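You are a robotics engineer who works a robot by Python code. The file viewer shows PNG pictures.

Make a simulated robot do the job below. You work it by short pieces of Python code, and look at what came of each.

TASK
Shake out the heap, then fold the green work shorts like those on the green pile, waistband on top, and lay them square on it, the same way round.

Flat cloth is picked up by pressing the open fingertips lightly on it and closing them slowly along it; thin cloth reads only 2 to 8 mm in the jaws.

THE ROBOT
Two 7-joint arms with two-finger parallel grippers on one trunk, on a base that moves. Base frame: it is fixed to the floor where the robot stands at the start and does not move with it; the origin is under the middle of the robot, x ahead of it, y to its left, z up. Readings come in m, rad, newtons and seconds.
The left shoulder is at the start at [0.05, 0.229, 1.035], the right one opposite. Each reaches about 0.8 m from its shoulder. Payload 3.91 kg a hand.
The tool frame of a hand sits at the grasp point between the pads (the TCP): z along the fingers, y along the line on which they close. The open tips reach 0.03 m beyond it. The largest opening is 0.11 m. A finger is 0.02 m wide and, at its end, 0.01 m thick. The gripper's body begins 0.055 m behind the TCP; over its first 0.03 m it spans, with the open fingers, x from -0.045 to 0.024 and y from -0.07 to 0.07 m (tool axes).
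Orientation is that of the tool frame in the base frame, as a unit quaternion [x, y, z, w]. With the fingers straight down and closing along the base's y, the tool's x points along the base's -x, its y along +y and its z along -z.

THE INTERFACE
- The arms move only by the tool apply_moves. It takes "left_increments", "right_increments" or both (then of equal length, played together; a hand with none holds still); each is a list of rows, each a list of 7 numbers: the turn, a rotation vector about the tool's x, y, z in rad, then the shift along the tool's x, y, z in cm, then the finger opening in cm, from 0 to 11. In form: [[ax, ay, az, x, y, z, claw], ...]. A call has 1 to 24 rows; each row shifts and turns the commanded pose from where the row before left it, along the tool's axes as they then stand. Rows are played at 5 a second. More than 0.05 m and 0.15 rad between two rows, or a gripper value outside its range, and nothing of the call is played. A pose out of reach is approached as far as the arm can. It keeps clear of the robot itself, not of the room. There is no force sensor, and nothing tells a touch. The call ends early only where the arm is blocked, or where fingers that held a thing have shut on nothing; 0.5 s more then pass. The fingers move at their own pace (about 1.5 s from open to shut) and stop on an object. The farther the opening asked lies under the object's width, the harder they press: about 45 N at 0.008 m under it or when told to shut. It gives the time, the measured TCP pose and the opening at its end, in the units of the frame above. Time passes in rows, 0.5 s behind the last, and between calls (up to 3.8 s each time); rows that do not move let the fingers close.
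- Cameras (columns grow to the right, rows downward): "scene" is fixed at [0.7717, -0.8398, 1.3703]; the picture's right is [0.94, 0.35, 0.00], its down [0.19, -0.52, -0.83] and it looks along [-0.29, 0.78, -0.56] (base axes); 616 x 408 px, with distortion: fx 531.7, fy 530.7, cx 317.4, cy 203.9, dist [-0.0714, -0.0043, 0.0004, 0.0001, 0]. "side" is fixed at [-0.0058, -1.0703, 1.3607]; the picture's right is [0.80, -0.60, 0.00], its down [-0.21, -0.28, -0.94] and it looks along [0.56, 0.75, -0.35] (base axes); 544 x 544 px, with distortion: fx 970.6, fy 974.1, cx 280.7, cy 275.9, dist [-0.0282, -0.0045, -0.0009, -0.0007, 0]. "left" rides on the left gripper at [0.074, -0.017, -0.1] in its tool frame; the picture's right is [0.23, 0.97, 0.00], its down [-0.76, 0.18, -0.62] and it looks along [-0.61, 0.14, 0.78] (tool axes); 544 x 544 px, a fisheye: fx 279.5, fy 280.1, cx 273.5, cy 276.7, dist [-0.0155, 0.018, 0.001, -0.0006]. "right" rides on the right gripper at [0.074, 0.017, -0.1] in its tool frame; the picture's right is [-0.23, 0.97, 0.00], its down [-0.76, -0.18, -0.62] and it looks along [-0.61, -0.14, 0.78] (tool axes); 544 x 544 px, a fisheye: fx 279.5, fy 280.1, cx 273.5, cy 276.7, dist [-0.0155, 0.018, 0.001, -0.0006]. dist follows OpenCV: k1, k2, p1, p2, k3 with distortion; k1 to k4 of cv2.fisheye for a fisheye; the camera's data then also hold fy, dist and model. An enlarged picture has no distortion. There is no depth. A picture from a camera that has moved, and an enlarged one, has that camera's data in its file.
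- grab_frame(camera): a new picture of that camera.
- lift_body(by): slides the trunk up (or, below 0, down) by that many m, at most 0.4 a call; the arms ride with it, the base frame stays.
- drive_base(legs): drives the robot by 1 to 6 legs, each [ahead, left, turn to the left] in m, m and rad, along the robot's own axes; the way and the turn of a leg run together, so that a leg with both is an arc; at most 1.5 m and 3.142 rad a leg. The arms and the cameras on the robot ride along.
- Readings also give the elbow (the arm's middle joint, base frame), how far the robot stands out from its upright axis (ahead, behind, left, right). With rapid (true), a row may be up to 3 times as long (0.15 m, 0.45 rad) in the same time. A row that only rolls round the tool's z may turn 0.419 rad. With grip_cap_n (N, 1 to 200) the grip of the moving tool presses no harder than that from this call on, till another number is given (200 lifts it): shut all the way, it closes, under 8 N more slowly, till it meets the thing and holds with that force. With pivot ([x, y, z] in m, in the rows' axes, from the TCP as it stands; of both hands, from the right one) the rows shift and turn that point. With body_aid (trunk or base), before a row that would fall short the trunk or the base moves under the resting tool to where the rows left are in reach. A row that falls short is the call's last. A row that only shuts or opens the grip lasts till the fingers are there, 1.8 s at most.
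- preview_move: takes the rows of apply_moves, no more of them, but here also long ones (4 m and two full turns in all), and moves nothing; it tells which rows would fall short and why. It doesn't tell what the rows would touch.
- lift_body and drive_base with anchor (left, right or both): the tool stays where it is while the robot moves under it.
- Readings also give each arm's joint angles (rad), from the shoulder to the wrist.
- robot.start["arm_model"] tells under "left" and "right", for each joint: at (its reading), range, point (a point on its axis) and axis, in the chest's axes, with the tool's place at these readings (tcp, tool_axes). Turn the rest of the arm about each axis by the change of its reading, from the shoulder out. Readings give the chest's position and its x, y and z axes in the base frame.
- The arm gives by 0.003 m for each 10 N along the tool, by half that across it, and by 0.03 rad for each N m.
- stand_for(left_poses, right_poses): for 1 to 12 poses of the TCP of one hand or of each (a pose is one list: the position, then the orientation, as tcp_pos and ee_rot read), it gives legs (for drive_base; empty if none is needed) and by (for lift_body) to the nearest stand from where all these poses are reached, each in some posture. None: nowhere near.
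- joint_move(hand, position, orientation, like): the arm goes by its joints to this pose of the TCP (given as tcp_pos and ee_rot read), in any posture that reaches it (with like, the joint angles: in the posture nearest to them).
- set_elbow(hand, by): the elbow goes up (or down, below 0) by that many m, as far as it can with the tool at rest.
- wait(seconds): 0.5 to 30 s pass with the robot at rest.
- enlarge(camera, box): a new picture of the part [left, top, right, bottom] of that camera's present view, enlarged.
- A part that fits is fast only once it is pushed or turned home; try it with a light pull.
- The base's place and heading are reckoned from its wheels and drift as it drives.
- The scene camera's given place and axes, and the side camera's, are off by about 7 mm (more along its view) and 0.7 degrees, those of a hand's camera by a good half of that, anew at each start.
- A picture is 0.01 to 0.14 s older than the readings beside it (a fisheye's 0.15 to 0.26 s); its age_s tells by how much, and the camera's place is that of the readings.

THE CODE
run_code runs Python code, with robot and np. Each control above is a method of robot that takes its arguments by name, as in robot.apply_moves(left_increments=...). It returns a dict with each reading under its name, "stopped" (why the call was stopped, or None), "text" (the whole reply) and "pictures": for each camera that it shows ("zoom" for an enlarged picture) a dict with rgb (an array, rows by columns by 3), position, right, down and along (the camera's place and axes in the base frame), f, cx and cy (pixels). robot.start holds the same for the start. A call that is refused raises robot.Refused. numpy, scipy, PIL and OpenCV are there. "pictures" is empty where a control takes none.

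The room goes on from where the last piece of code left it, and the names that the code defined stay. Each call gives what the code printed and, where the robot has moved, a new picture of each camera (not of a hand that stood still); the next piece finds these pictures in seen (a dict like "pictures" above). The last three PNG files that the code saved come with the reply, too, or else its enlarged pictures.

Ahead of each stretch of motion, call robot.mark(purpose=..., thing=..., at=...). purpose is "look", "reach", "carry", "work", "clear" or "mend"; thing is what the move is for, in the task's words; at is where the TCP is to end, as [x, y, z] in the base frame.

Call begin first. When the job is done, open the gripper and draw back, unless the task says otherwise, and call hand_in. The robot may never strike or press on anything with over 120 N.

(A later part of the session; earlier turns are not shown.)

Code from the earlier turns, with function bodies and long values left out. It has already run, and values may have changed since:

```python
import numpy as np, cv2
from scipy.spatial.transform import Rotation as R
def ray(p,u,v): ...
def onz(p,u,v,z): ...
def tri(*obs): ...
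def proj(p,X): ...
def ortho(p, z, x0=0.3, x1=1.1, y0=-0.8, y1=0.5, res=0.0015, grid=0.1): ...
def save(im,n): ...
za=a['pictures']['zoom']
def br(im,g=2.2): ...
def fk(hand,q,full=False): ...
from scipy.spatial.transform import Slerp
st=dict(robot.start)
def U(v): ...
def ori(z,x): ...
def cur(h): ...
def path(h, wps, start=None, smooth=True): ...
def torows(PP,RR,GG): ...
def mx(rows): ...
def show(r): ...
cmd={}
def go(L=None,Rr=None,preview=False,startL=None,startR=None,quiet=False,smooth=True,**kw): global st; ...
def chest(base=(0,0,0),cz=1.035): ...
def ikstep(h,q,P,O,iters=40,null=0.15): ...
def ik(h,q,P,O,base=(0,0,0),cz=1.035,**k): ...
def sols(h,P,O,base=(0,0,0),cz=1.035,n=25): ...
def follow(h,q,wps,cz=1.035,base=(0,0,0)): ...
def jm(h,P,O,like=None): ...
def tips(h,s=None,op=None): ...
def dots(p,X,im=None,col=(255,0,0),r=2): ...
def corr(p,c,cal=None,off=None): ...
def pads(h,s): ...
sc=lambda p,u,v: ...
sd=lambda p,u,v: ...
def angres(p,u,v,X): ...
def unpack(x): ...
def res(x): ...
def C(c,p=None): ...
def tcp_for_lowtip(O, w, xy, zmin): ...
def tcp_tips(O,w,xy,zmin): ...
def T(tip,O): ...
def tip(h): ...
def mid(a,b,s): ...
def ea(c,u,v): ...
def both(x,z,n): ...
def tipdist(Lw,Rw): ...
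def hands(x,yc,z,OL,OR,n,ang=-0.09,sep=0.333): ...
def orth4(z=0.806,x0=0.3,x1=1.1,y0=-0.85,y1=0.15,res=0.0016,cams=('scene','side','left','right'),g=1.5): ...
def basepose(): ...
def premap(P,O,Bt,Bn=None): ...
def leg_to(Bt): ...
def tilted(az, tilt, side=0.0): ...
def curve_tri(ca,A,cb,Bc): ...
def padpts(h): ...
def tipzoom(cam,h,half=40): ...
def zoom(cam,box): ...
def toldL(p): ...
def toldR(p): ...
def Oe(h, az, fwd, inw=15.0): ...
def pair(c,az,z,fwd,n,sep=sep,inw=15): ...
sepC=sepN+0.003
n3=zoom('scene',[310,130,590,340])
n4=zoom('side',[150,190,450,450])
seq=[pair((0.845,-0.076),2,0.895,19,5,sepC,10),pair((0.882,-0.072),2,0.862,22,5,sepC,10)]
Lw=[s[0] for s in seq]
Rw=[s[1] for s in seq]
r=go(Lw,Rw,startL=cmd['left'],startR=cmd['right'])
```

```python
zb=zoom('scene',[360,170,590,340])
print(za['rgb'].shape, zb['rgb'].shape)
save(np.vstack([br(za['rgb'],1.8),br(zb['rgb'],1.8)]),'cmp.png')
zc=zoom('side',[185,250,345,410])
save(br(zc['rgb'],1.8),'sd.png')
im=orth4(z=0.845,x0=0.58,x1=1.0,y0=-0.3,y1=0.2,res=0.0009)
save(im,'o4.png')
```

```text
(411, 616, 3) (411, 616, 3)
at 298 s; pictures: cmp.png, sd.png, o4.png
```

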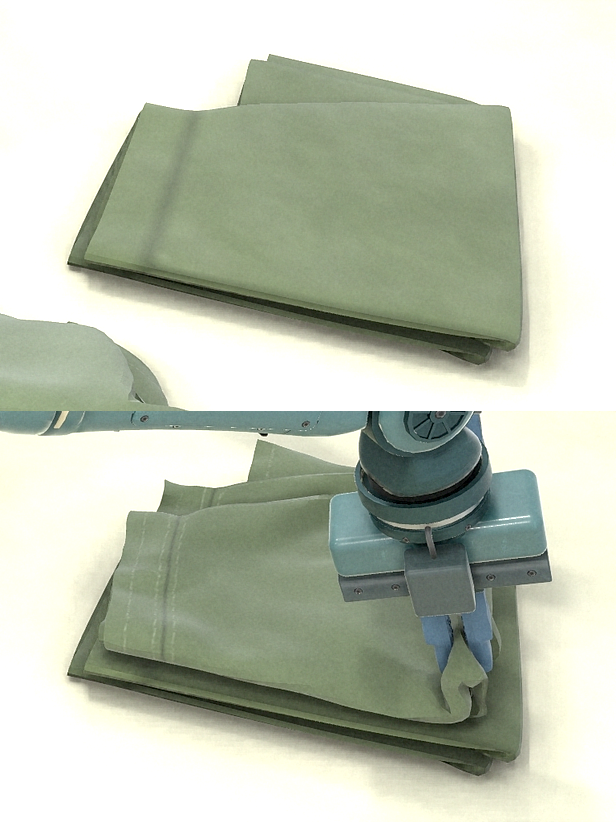

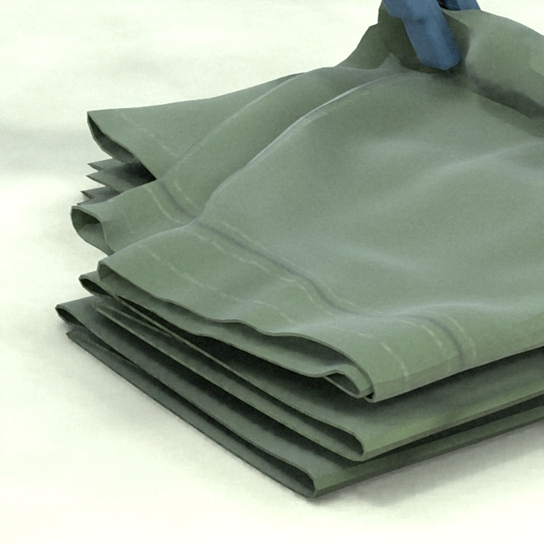

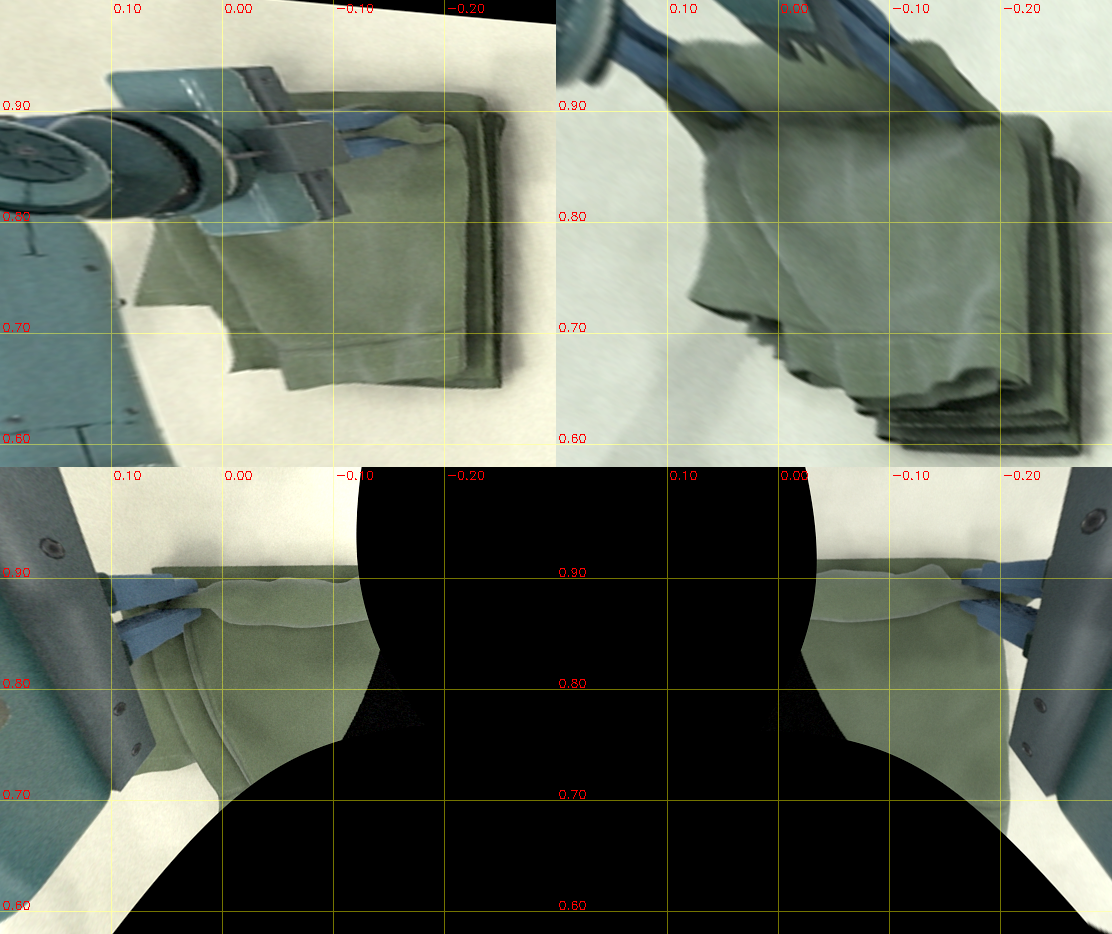

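```python
pts={'top waist L':((128,101),(98,265)),'2nd waist L':((165,70),(72,208)),'hem':((258,30),(88,112)),'waist R':((103,235),(372,400))}
for k,(a_,b_) in pts.items():
    X,res=tri((C('scene',zb),*a_),(C('side',zc),*b_));print(k,np.round(X,3),res)
def wo(p,o): return tuple((w[0],w[1],o,w[3]) for w in p)
seq=[wo(pair((0.892,-0.0715),2,0.866,22,3,sepC,10),3.0),
     wo(pair((0.916,-0.0705),2,0.878,22,3,sepC,10),3.0),
     wo(pair((0.915,-0.0705),2,0.915,22,2,sepC,10),3.0),
     wo(pair((0.87,-0.072),2,0.985,19,4,sepC+0.03,10),3.0)]
Lw=[s[0] for s in seq];Rw=[s[1] for s in seq]
pv=go(Lw,Rw,startL=cmd['left'],startR=cmd['right'],preview=True)
if 'every row' in pv['text']:
    robot.mark(purpose='clear',thing='green work shorts',at=[float(v) for v in Rw[-1][0]])
    r=go(Lw,Rw,startL=cmd['left'],startR=cmd['right'])
    zb=zoom('scene',[360,170,590,340])
    save(np.vstack([br(za['rgb'],1.8),br(zb['rgb'],1.8)]),'cmp.png')
    zc=zoom('side',[185,220,455,420])
    save(br(zc['rgb'],1.8),'sd.png')
    save(orth4(z=0.845,x0=0.58,x1=1.0,y0=-0.3,y1=0.2,res=0.0009),'o4.png')
```

```text
top waist L [ 0.648 -0.055  0.84 ] [0.0006, 0.0006]
2nd waist L [ 0.666 -0.008  0.844] [0.0001, 0.0001]
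hem [0.726 0.072 0.848] [0.0005, 0.0005]
waist R [ 0.666 -0.21   0.837] [0.0013, 0.0013]
left rows (12, np.float64(0.013), np.float64(2.47))
right rows (12, np.float64(0.013), np.float64(2.47))
every row is in reach
left rows (12, np.float64(0.013), np.float64(2.47))
right rows (12, np.float64(0.013), np.float64(2.47))
left err mm [-0.6  0.7  0.4] rad 0.005
right err mm [-0.3 -0.2 -0.1] rad 0.006
stopped None
time 300.7
left_tcp_pos [0.8557, 0.0455, 1.0133]
left_opening 0.03
left_joint angles [1.827, 0.335, -1.834, 0.951, -1.326, 1.203, -0.967]
left_elbow [0.5331, 0.2259, 1.1841]
right_tcp_pos [0.8642, -0.1897, 1.0158]
right_opening 0.0298
right_joint angles [1.775, 0.23, -1.733, 0.808, -1.365, 1.253, -1.065]
right_elbow [0.5411, -0.3671, 1.172]
robot x, y, heading [0.1893, -0.0822, -0.004]
chest position [0.1912, -0.0856, 1.1131]
at 301 s; pictures: scene, right, left, side, cmp.png, sd.png, o4.png
```

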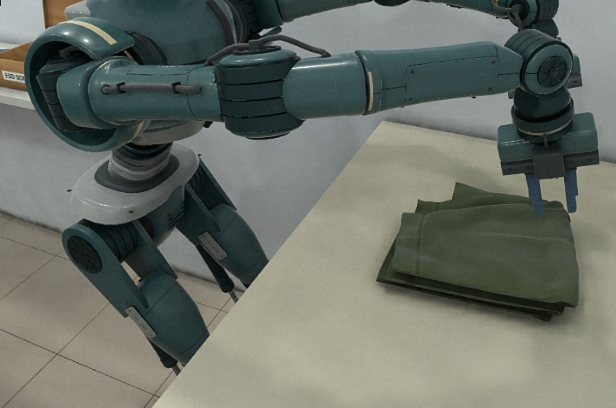

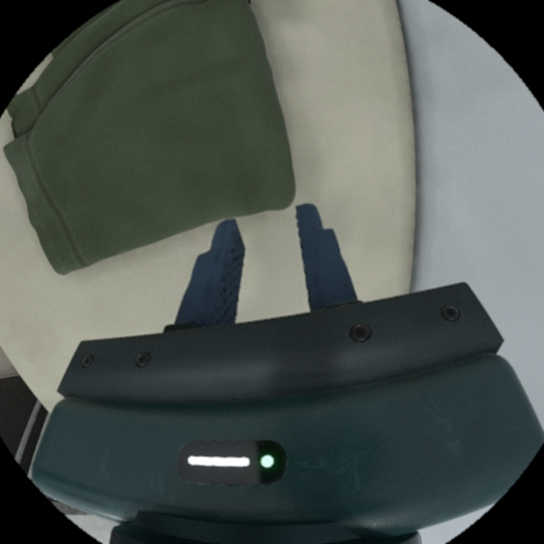

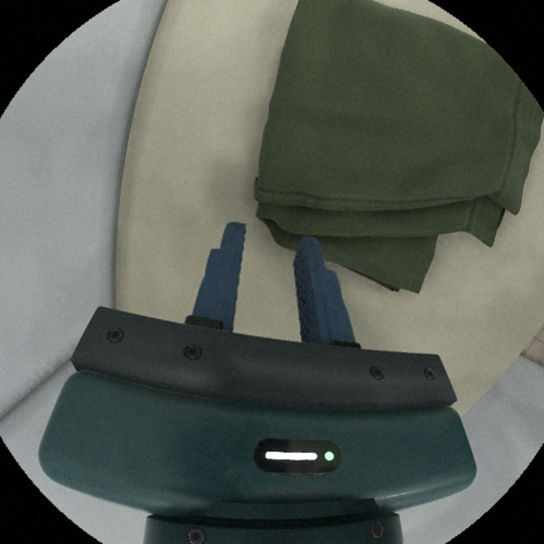

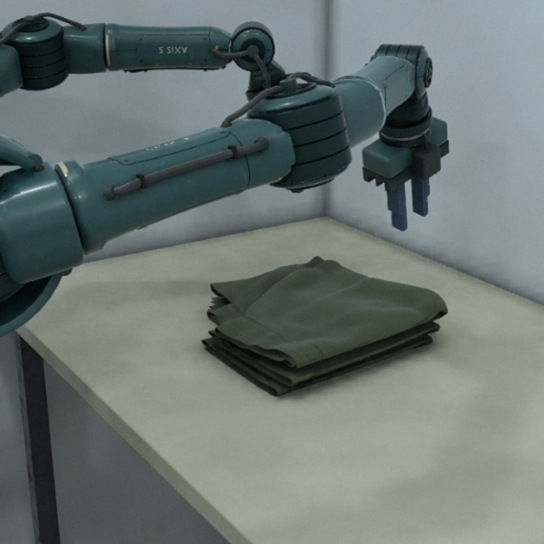

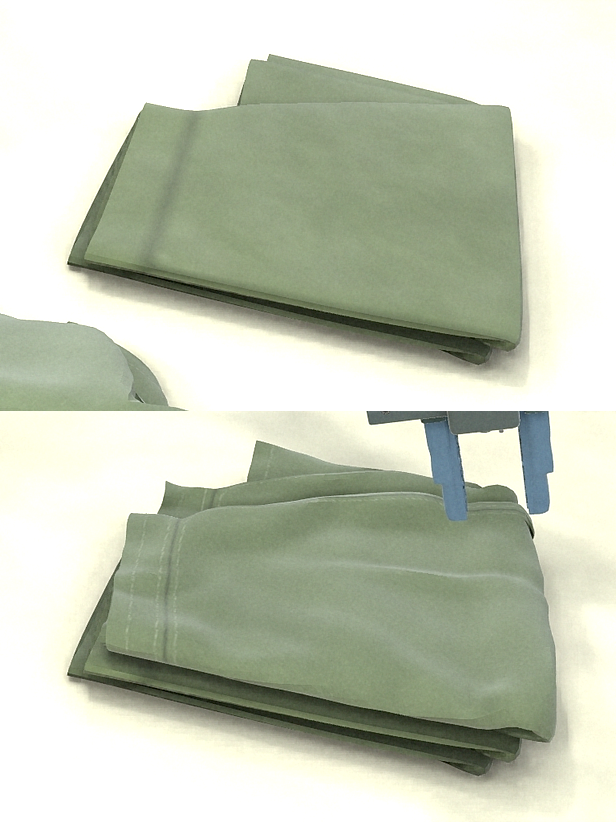

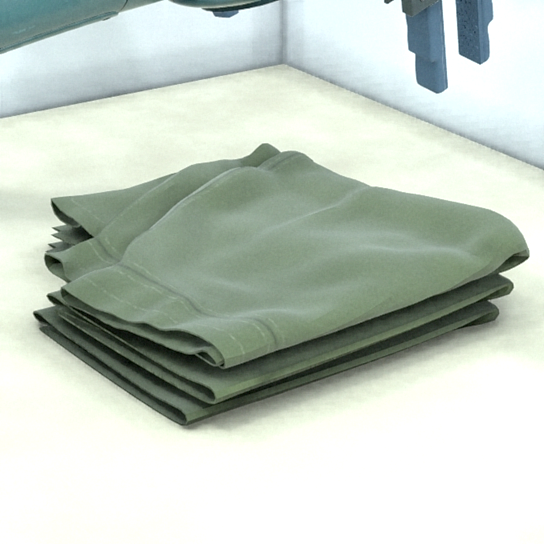

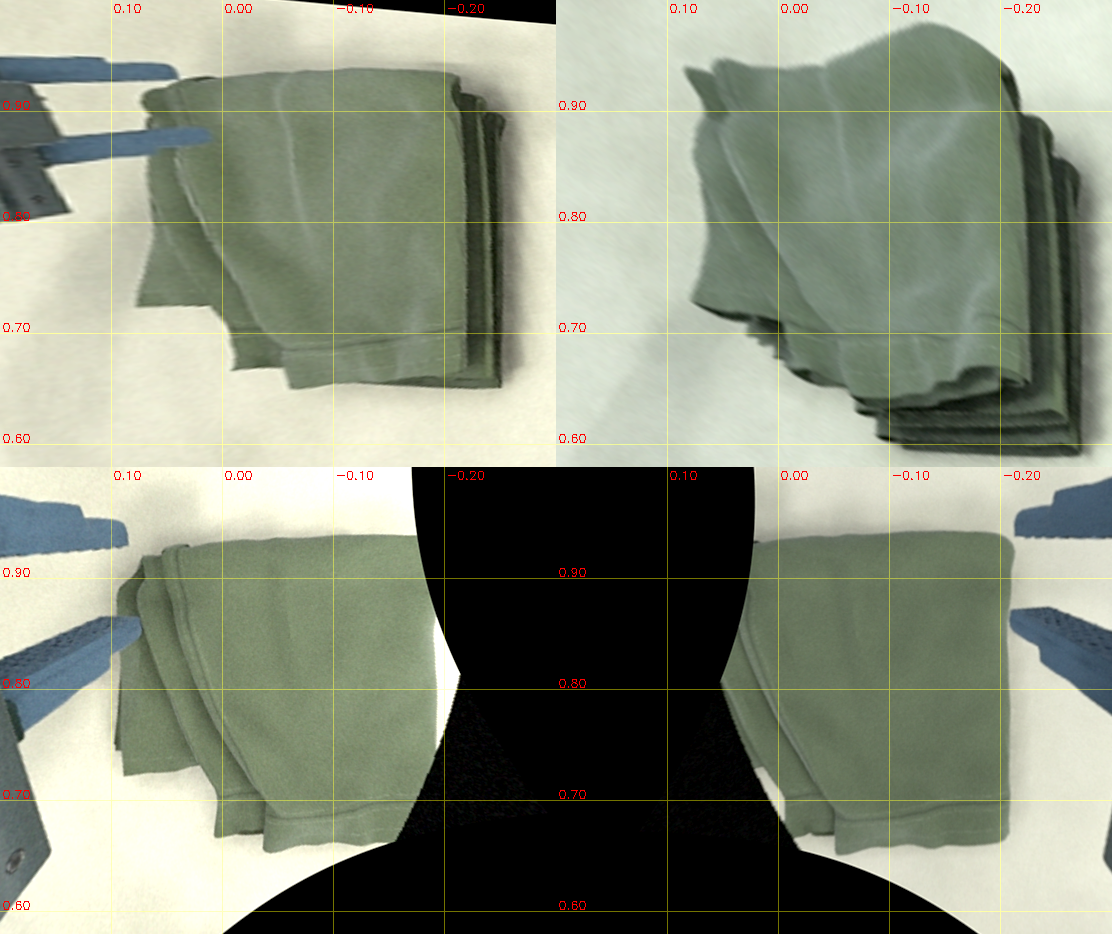

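```python
z1=zoom('side',[196,268,286,358]);z2=zoom('left',[400,130,544,310]);z3=zoom('scene',[380,175,480,255]);z4=zoom('right',[0,60,150,290])
save(br(z1['rgb'],2.2),'a.png');save(np.hstack([br(z2['rgb'],2.2),br(z4['rgb'],2.2)]),'b.png');save(br(z3['rgb'],2.2),'c.png')
print(st['left_joint angles'])
print([ (j['range']) for j in robot.start['arm_model']['left']['joints']] if 'joints' in robot.start['arm_model']['left'] else robot.start['arm_model']['left'])
```

```text
[1.827, 0.335, -1.834, 0.951, -1.326, 1.203, -0.967]
{'at': [2.25881, 0.07138, -1.89037, 1.07233, -0.85434, 1.70257, -2.20435], 'range': [[-1.15192, 2.96706], [-0.40143, 2.56563], [-2.56563, 2.56563], [0.03491, 2.51327], [-2.86234, 2.86234], [-2.00713, 2.00713], [-3.00197, 3.00197]], 'point': [[0.05, 0.1646, 0.0], [0.05, 0.229, 0.0], [0.1217, 0.2356, 0.0589], [0.2939, 0.2322, 0.1923], [0.3617, 0.1659, 0.2176], [0.4819, 0.0032, 0.2436], [0.4818, 0.0034, 0.1886]], 'axis': [[0.0, -1.0, 0.0], [-0.6349, 0.0, 0.7726], [-0.7706, -0.0714, -0.6333], [0.5855, 0.3134, -0.7477], [-0.5896, 0.7976, -0.1274], [0.8041, 0.5945, 0.0005], [0.002, -0.0036, 1.0]], 'slides': [False, False, False, False, False, False, False], 'tcp': [0.4815, 0.0039, 0.0536], 'tool_axes': [[-1.0, -0.0031, 0.002], [-0.0031, 1.0, 0.0036], [-0.002, 0.0036, -1.0]]}
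at 301 s; pictures: a.png, b.png, c.png
```

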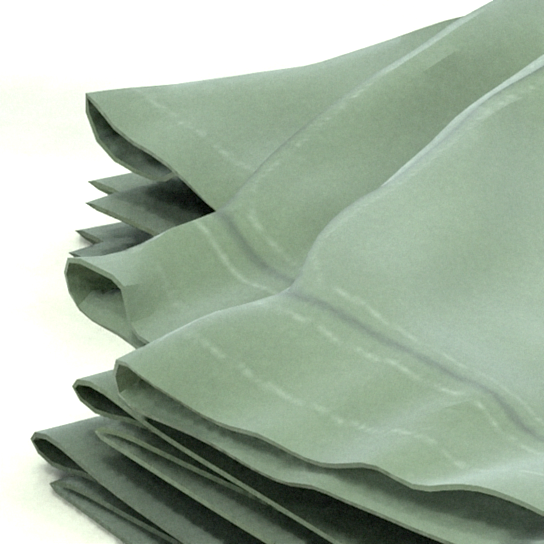

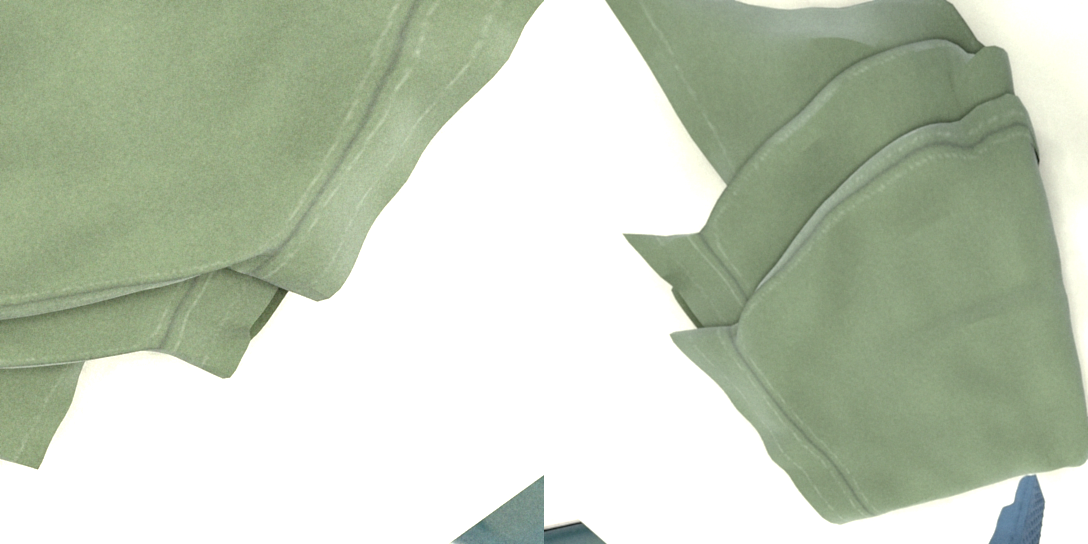

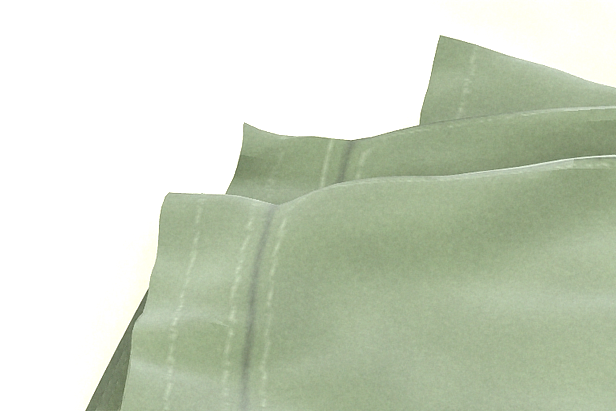

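```python
pk={'top seam':((277,205),(292,290),(262,262),(196,325)),
'2nd seam':((352,141),(222,210),(162,350),(159,232)),
'top corner':((165,193),(117,362),(322,299),(128,334)),
'2nd corner':((245,123),(68,258),(228,377),(80,234))}
cs=[C('scene',z3),C('side',z1),C('left',z2),C('right',z4)]
for k,v in pk.items():
    X,res=tri((cs[0],*v[0]),(cs[1],*v[1]))
    X2,res2=tri((cs[2],*v[2]),(cs[3],*v[3]))
    print(k,np.round(X,4),res,'| hands',np.round(X2,4),res2,'| left on z',np.round(onz(cs[2],*v[2],X[2]),4),np.round(onz(cs[3],*v[3],X[2]),4))
z5=zoom('side',[205,295,305,385]);z6=zoom('scene',[375,195,485,295])
save(br(z5['rgb'],2.2),'a.png');save(br(z6['rgb'],2.2),'c.png')
```

```text
top seam [ 0.6891 -0.068   0.8521] [0.0007, 0.0007] | hands [ 0.6812 -0.046   0.8287] [0.0029, 0.0029] | left on z [ 0.6904 -0.0439  0.8521] [ 0.6972 -0.0539  0.8521]
2nd seam [ 0.7061 -0.0154  0.8498] [0.0002, 0.0002] | hands [0.692  0.0059 0.8228] [0.0016, 0.0016] | left on z [0.7033 0.0038 0.8498] [ 0.7073 -0.0076  0.8498]
top corner [ 0.6493 -0.0567  0.8405] [0.0007, 0.0007] | hands [ 0.6291 -0.0398  0.8072] [0.0015, 0.0015] | left on z [ 0.6524 -0.0372  0.8405] [ 0.6501 -0.0503  0.8405]
2nd corner [ 0.6675 -0.0087  0.8448] [0.0002, 0.0002] | hands [0.6495 0.0094 0.8182] [0.0008, 0.0008] | left on z [0.6665 0.0071 0.8448] [ 0.6656 -0.0036  0.8448]
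at 301 s; pictures: a.png, c.png
```

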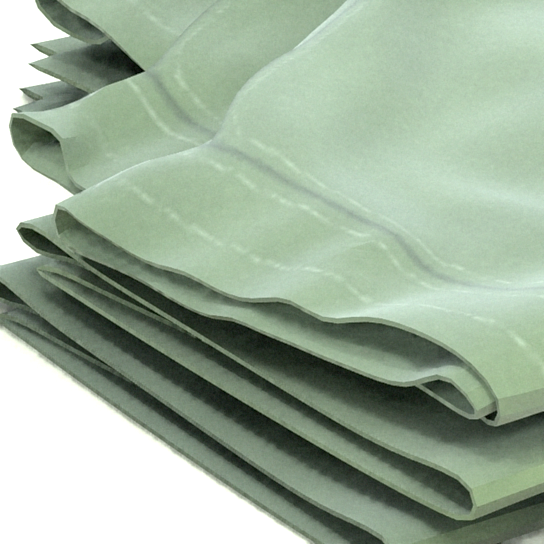

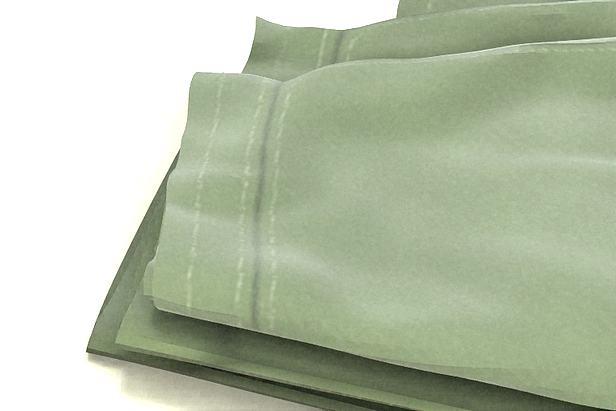

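```python
Og=tilted(180,-14)
print(np.round(Og.as_matrix(),2))
gx,gy=0.656,-0.052   # told, jaw centre
Om=Slerp([0,1],R.concatenate([cmd['left'][1],Og]))(0.6)
Lw=[(T((0.73,-0.02,0.965),Om),Om,3.4,7),(T((gx-0.008,gy,0.885),Og),Og,3.4,6)]
pv=go(Lw,None,startL=cmd['left'],preview=True)
if 'every row' in pv['text']:
    robot.mark(purpose='reach',thing='waistband corner of the green work shorts',at=[float(v) for v in Lw[-1][0]])
    r=go(Lw,None,startL=cmd['left'])
    z5=zoom('side',[195,255,305,365]);z6=zoom('scene',[365,165,485,275]);z7=zoom('left',[130,60,420,350])
    save(br(z5['rgb'],2.0),'a.png');save(br(z6['rgb'],2.0),'c.png');save(br(z7['rgb'],2.0),'b.png')
    print(tip('left'))
```

```text
[[-0.97  0.    0.24]
 [ 0.    1.   -0.  ]
 [-0.24  0.   -0.97]]
left rows (13, np.float64(0.138), np.float64(2.4))
every row is in reach
left rows (13, np.float64(0.138), np.float64(2.4))
left err mm [-0.8  0.7 -0.1] rad 0.005
stopped None
time 303.8
left_tcp_pos [0.6399, -0.0513, 0.914]
left_opening 0.033
left_joint angles [1.855, 0.339, -1.941, 1.838, -1.632, 1.22, -1.639]
left_elbow [0.531, 0.2279, 1.1909]
right_tcp_pos [0.8641, -0.1891, 1.0156]
right_opening 0.0298
right_joint angles [1.772, 0.229, -1.731, 0.803, -1.365, 1.253, -1.068]
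right_elbow [0.5411, -0.3671, 1.172]
robot x, y, heading [0.1893, -0.0822, -0.004]
chest position [0.1911, -0.0855, 1.1136]
[ 0.6472 -0.0513  0.8849]
at 304 s; pictures: scene, left, side, a.png, c.png, b.png
```

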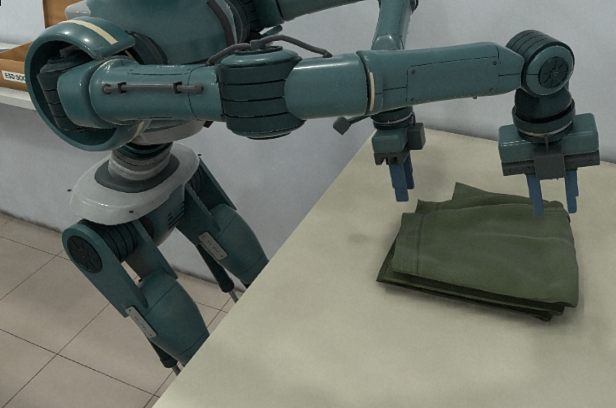

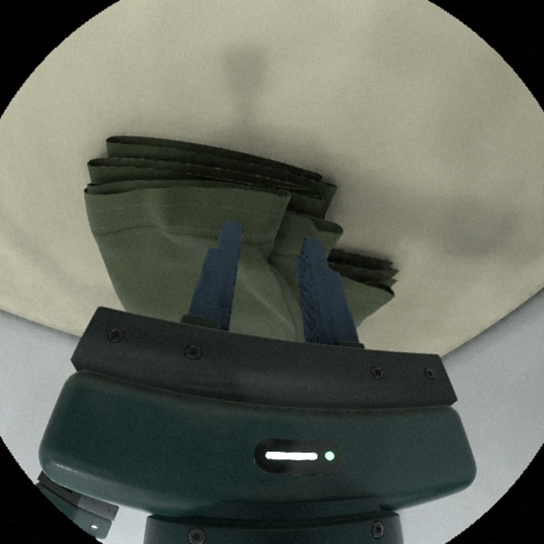

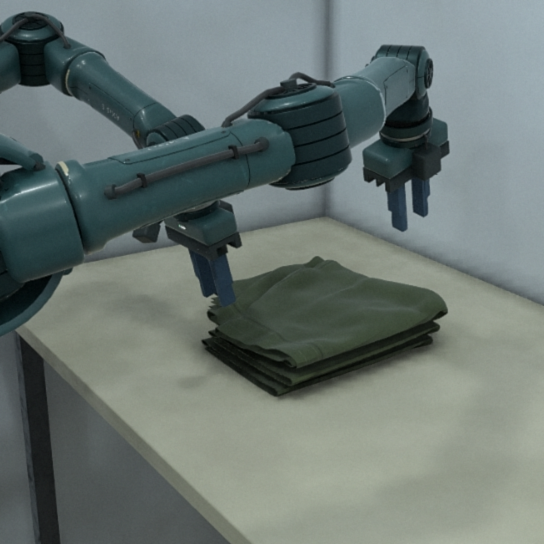

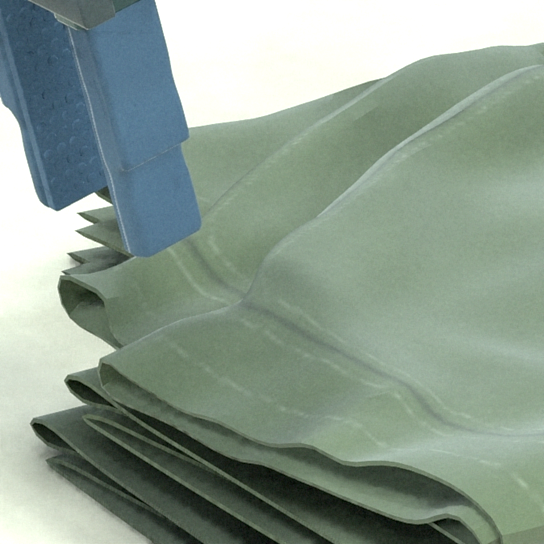

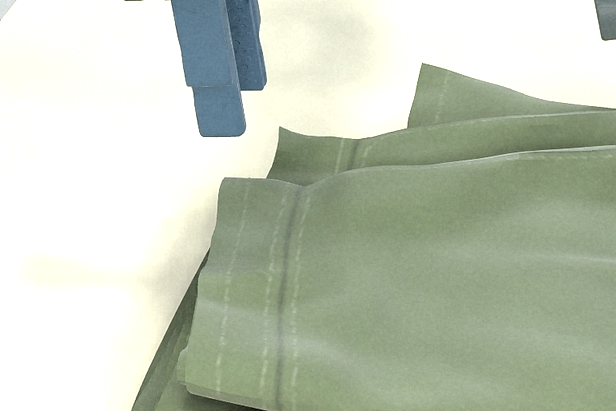

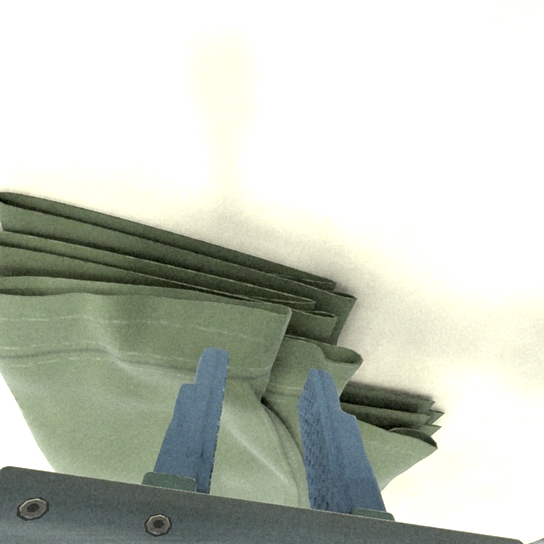

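```python
S,D,Lc=C('scene',z6),C('side',z5),C('left',z7)
for k,a_,b_ in [('finger near',(201,136),(135,256)),('finger far',(246,134),(201,229))]:
    X,res=tri((S,*a_),(D,*b_));print(k,np.round(X,4),res)
p,o=cur('left');w=st['left_opening']
print('told outer tip corners',np.round(p+o.apply([0.008,-(w/2+0.008),0.03]),4),np.round(p+o.apply([-0.008,-(w/2+0.008),0.03]),4))
for k,a_,b_,l_ in [('top corner',(222,179),(101,361),(291,309)),('2nd corner',(280,127),(60,277),(361,359)),('pile corner',None,(66,378),(336,316)),('seam',(305,186),(243,300),(262,397))]:
    if a_ is not None:
        X,res=tri((S,*a_),(D,*b_));print(k,np.round(X,4),res,'left on z',np.round(onz(Lc,*l_,X[2]),4))
    X,res=tri((Lc,*l_),(D,*b_));print('   left+side',k,np.round(X,4),res)
save(br(np.hstack([ortho(Lc,0.84,0.61,0.73,-0.13,0.03,0.0003,0.02),ortho(S,0.84,0.61,0.73,-0.13,0.03,0.0003,0.02)]),1.8),'o.png')
```

```text
finger near [ 0.6423 -0.0857  0.8816] [0.0003, 0.0003]
finger far [ 0.6626 -0.086   0.8859] [0.0009, 0.0009]
told outer tip corners [ 0.6394 -0.0757  0.8829] [ 0.6549 -0.0758  0.8868]
top corner [ 0.6493 -0.057   0.8402] [0.0004, 0.0004] left on z [ 0.6412 -0.0418  0.8402]
   left+side top corner [ 0.6546 -0.041   0.8296] [0.0053, 0.0053]
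2nd corner [ 0.6674 -0.0086  0.8444] [0.0003, 0.0003] left on z [0.6593 0.002  0.8444]
   left+side 2nd corner [0.6728 0.0065 0.8348] [0.0045, 0.0045]
   left+side pile corner [ 0.6629 -0.0112  0.8126] [0.0043, 0.0043]
seam [ 0.6896 -0.067   0.852 ] [0.0005, 0.0005] left on z [ 0.6953 -0.0446  0.852 ]
   left+side seam [ 0.7075 -0.0426  0.8397] [0.001, 0.001]
at 304 s; pictures: o.png
```

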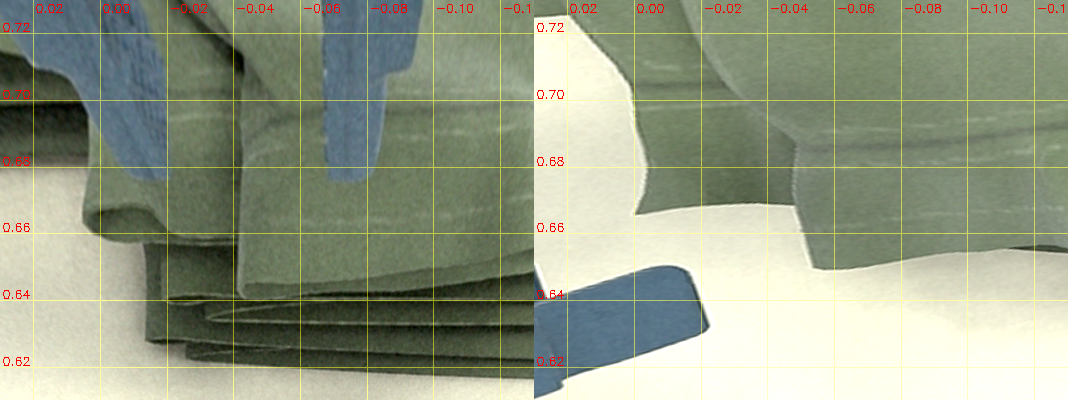

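```python
gx,gy,gz=0.653,-0.0535,0.8345
Lw=[(T((gx-0.001,gy,0.848),Og),Og,3.4,2),(T((gx,gy,gz),Og),Og,3.4,3),(T((gx,gy,gz),Og),Og,3.4,1),
    (T((gx,gy+0.010,gz),Og),Og,1.3,4),(T((gx,gy+0.013,gz),Og),Og,0,2),(T((gx,gy+0.013,gz),Og),Og,0,2)]
robot.mark(purpose='reach',thing='waistband corner of the green work shorts',at=[float(v) for v in Lw[-1][0]])
r=go(Lw,None,startL=cmd['left'])
z5=zoom('side',[195,270,305,380]);z6=zoom('scene',[365,175,485,285]);z7=zoom('left',[130,90,420,380])
save(br(z5['rgb'],2.0),'a.png');save(br(z6['rgb'],2.0),'c.png');save(br(z7['rgb'],2.0),'b.png')
print(tip('left'))
```

```text
left rows (14, np.float64(0.0), np.float64(2.28))
left err mm [-0.4  0.4 -0. ] rad 0.005
stopped None
time 311.7
left_tcp_pos [0.6453, -0.0401, 0.8636]
left_opening 0.0088
left_joint angles [1.782, 0.342, -2.026, 1.82, -1.73, 1.127, -1.62]
left_elbow [0.5361, 0.2289, 1.167]
right_tcp_pos [0.8641, -0.1893, 1.0156]
right_opening 0.0298
right_joint angles [1.773, 0.227, -1.731, 0.803, -1.363, 1.255, -1.068]
right_elbow [0.541, -0.367, 1.1711]
robot x, y, heading [0.1893, -0.0822, -0.004]
chest position [0.1909, -0.0855, 1.113]
[ 0.6526 -0.0402  0.8345]
at 312 s; pictures: scene, left, side, a.png, c.png, b.png
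```

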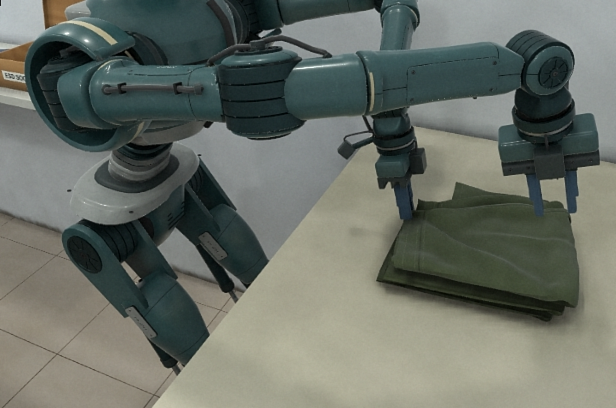

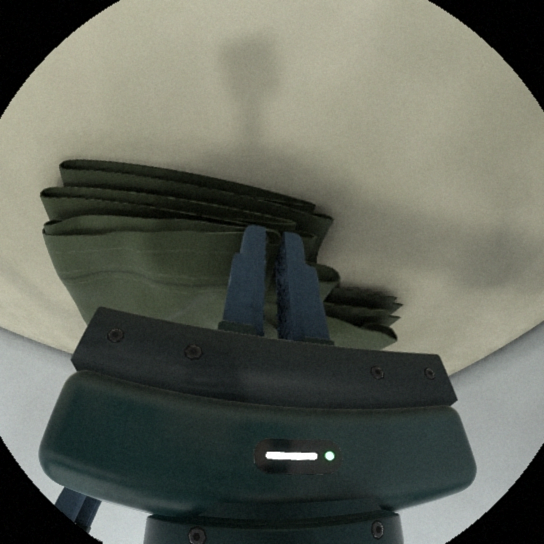

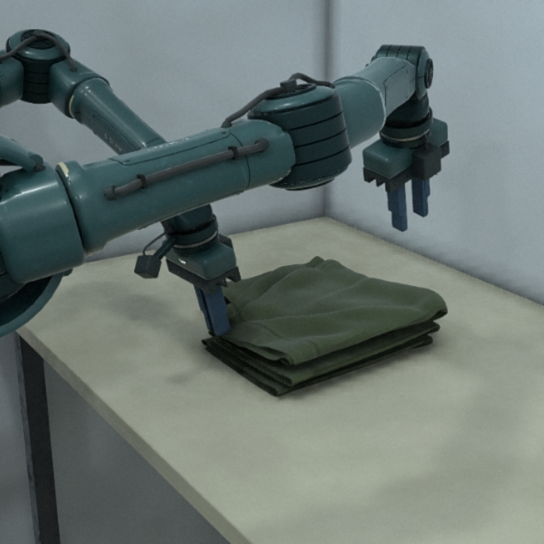

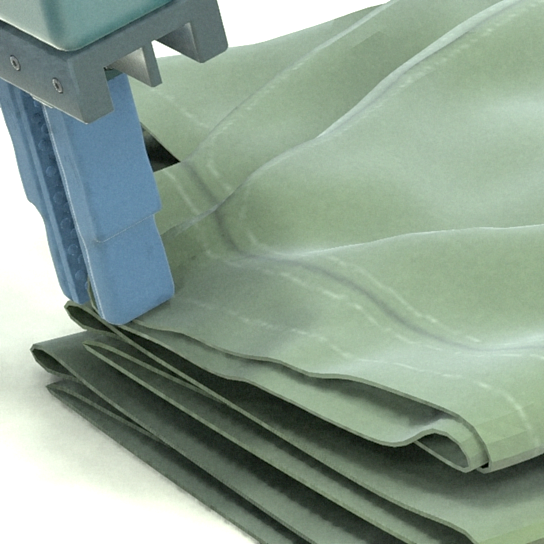

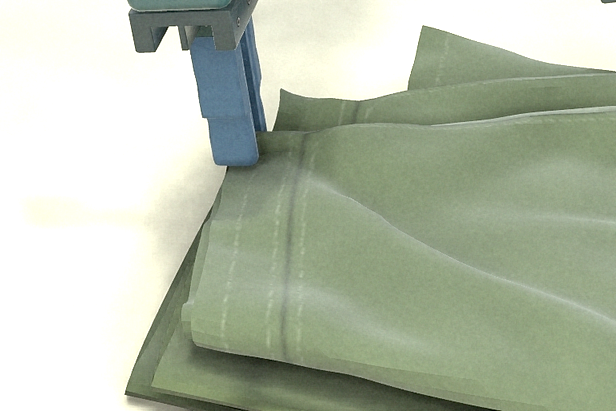

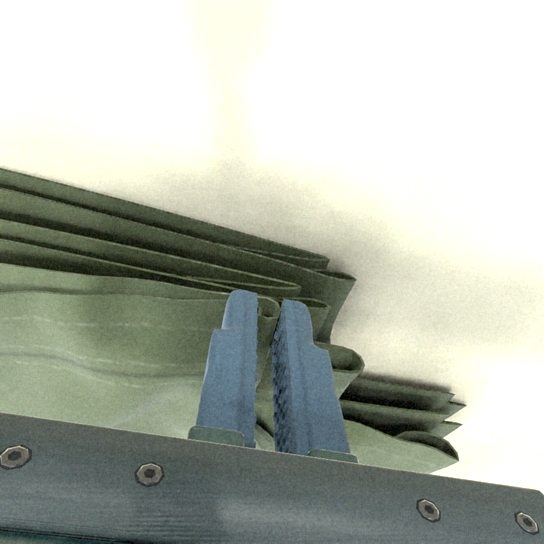

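```python
y0=gy+0.013
Lw=[(T((gx+0.001,y0+0.004,gz+0.011),Og),Og,0,2),(T((gx+0.007,y0+0.027,gz+0.015),Og),Og,0,5)]
robot.mark(purpose='work',thing='waistband corner of the green work shorts',at=[float(v) for v in Lw[-1][0]])
r=go(Lw,None,startL=cmd['left'])
z5=zoom('side',[195,270,305,380]);z6=zoom('scene',[360,170,590,340]);z7=zoom('left',[0,100,420,400])
save(br(z5['rgb'],2.0),'a.png');save(np.vstack([br(zb['rgb'],1.8),br(z6['rgb'],1.8)]),'c.png');save(br(z7['rgb'],2.0),'b.png')
print(tip('left'))
```

```text
left rows (7, np.float64(0.0), np.float64(0.7))
left err mm [-0.2  0.2 -0.5] rad 0.005
stopped None
time 313.5
left_tcp_pos [0.6525, -0.0133, 0.8781]
left_opening 0.0086
left_joint angles [1.813, 0.428, -2.021, 1.85, -1.707, 1.136, -1.688]
left_elbow [0.5259, 0.2539, 1.1738]
right_tcp_pos [0.8642, -0.1892, 1.0155]
right_opening 0.0298
right_joint angles [1.773, 0.227, -1.731, 0.803, -1.363, 1.255, -1.068]
right_elbow [0.541, -0.367, 1.1711]
robot x, y, heading [0.1893, -0.0822, -0.004]
chest position [0.191, -0.0854, 1.113]
[ 0.6598 -0.0134  0.849 ]
at 314 s; pictures: scene, left, side, a.png, c.png, b.png
```

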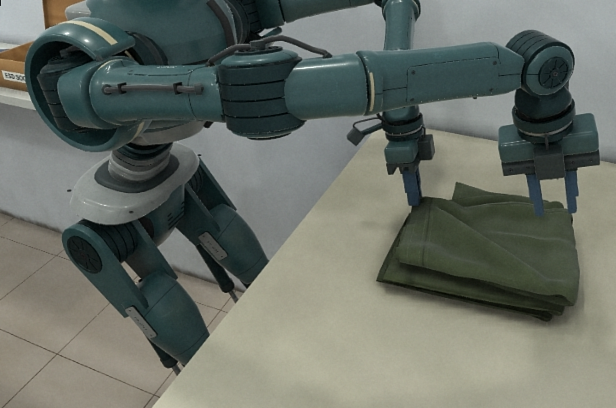

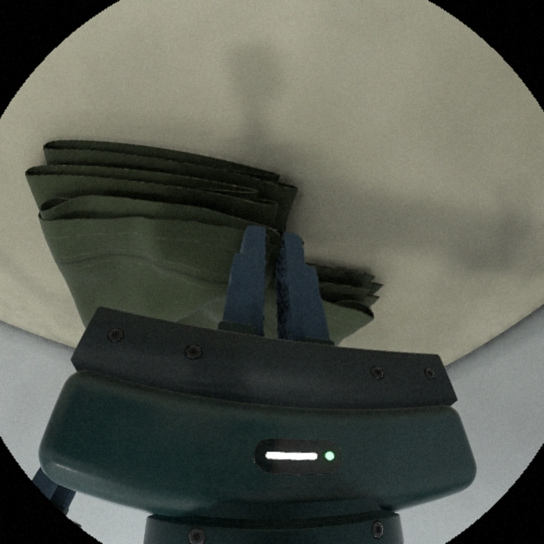

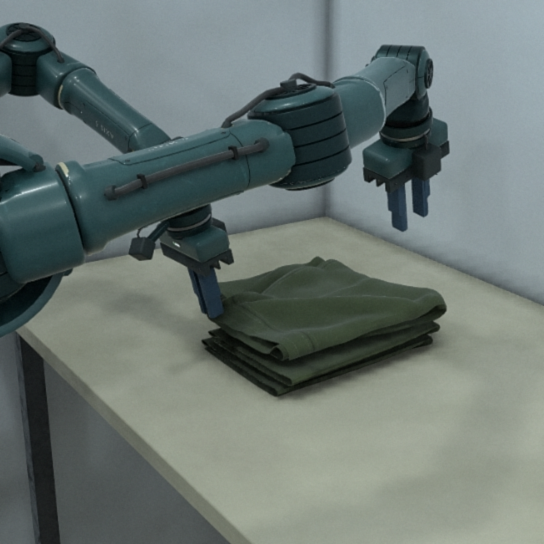

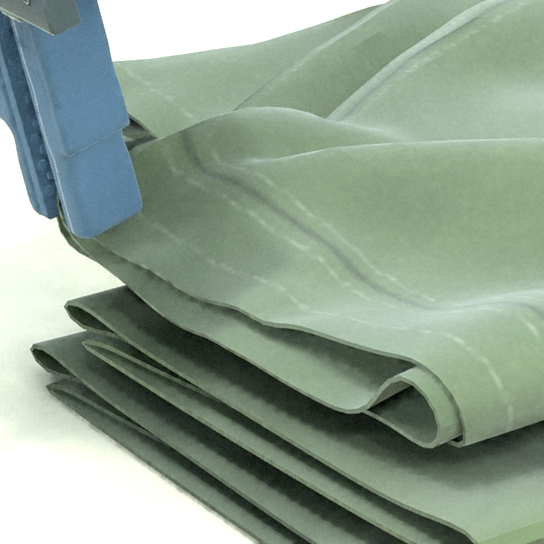

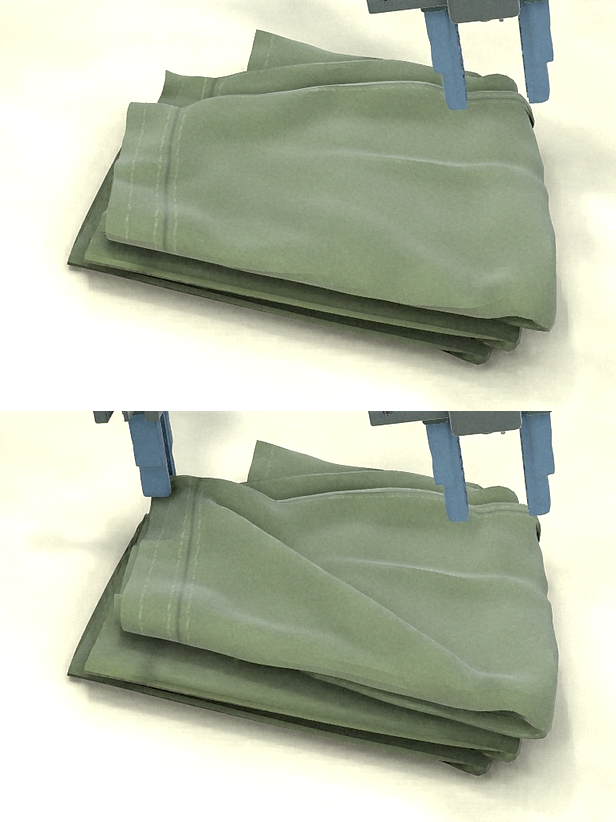

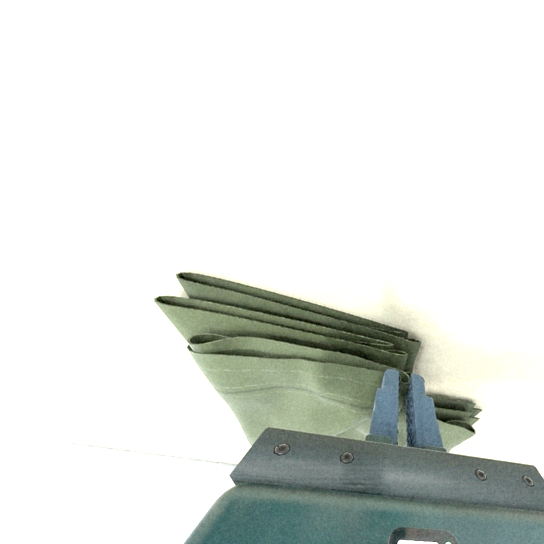

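```python
px,py,pz=gx+0.007,y0+0.027,gz+0.015
Lw=[(T((px,py+0.008,pz),Og),Og,2.6,3),(T((px-0.002,py+0.012,pz+0.012),Og),Og,2.8,2),(T((px-0.03,py+0.03,pz+0.10),Og),Og,3.4,4)]
robot.mark(purpose='clear',thing='green work shorts',at=[float(v) for v in Lw[-1][0]])
r=go(Lw,None,startL=cmd['left'])
z5=zoom('side',[190,235,460,415]);z6=zoom('scene',[360,170,590,340])
save(br(z5['rgb'],1.8),'a.png');save(np.vstack([br(za['rgb'],1.8),br(z6['rgb'],1.8)]),'c.png')
save(orth4(z=0.845,x0=0.58,x1=1.0,y0=-0.3,y1=0.2,res=0.0009),'o4.png')
```

```text
left rows (9, np.float64(0.0), np.float64(3.27))
left err mm [-0.8  0.  -0.2] rad 0.005
stopped None
time 315.8
left_tcp_pos [0.6219, 0.0165, 0.9784]
left_opening 0.0328
left_joint angles [2.026, 0.579, -1.922, 2.011, -1.508, 1.29, -1.751]
left_elbow [0.488, 0.2959, 1.2259]
right_tcp_pos [0.8643, -0.1892, 1.0154]
right_opening 0.0298
right_joint angles [1.772, 0.227, -1.731, 0.803, -1.365, 1.253, -1.068]
right_elbow [0.541, -0.3669, 1.1718]
robot x, y, heading [0.1893, -0.0822, -0.004]
chest position [0.1913, -0.0857, 1.1138]
at 316 s; pictures: scene, left, side, a.png, c.png, o4.png
```

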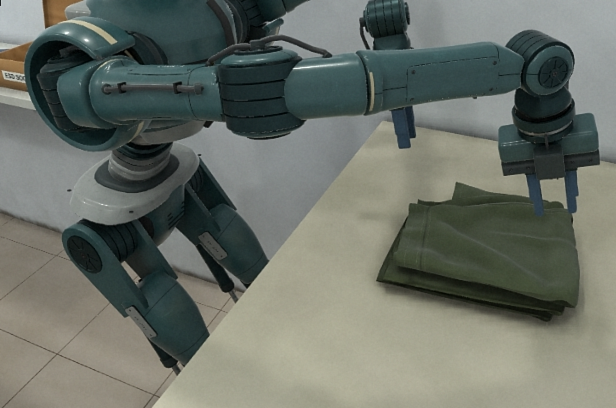

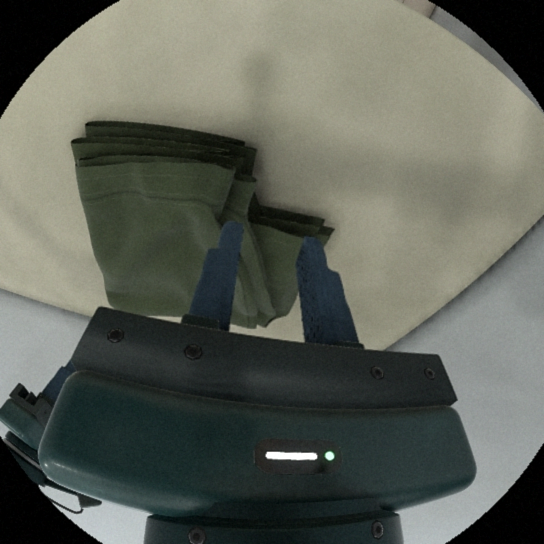

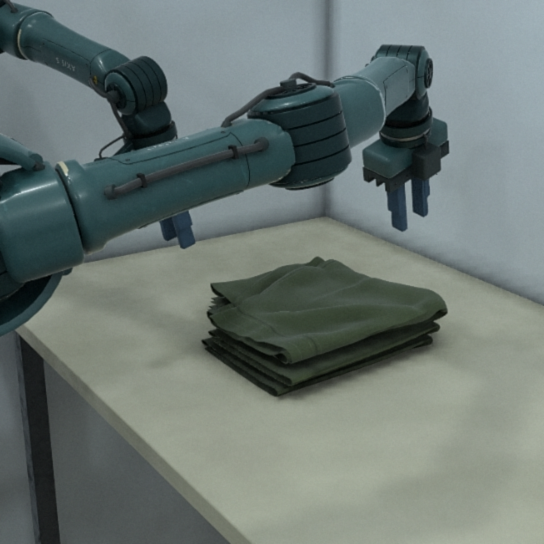

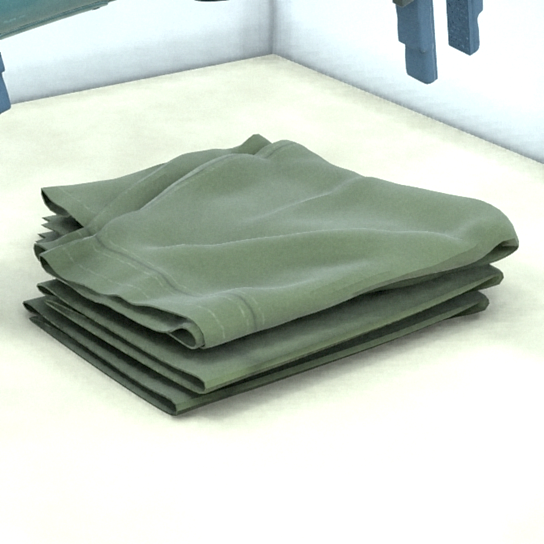

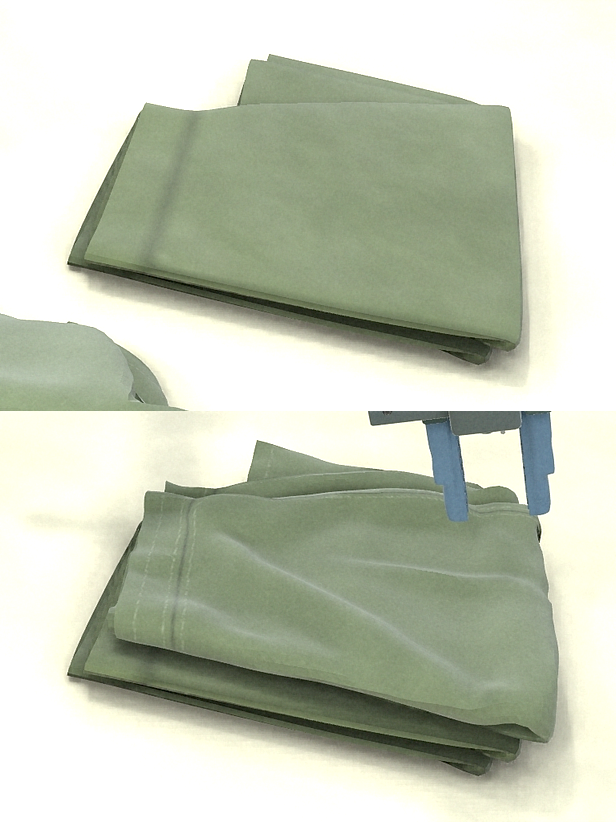

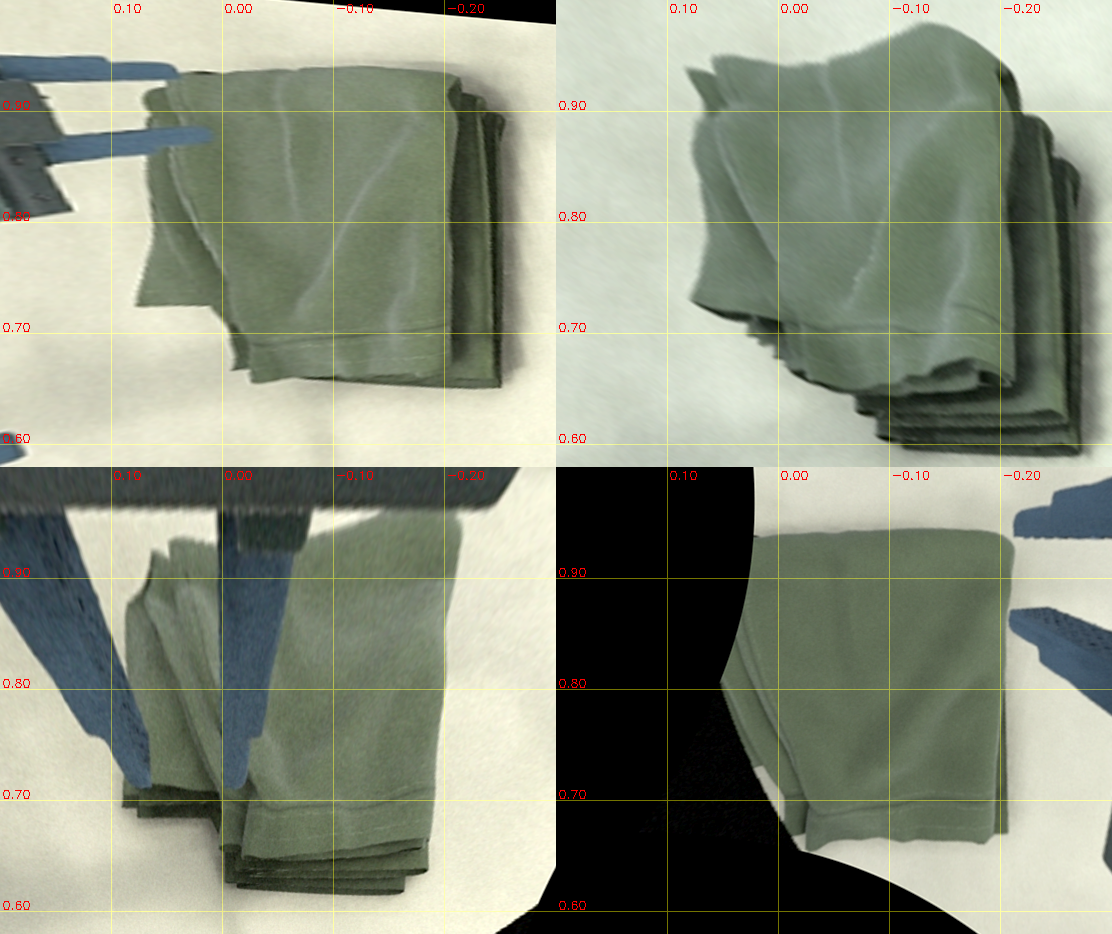

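```python
s1=zoom('side',[300,262,460,382]);s2=zoom('scene',[440,235,590,335]);s3=zoom('left',[50,100,350,340])
save(br(s1['rgb'],2.4),'a.png');save(br(s2['rgb'],2.6),'c.png');save(br(s3['rgb'],2.6),'b.png')
```

```text
at 316 s; pictures: a.png, c.png, b.png
```

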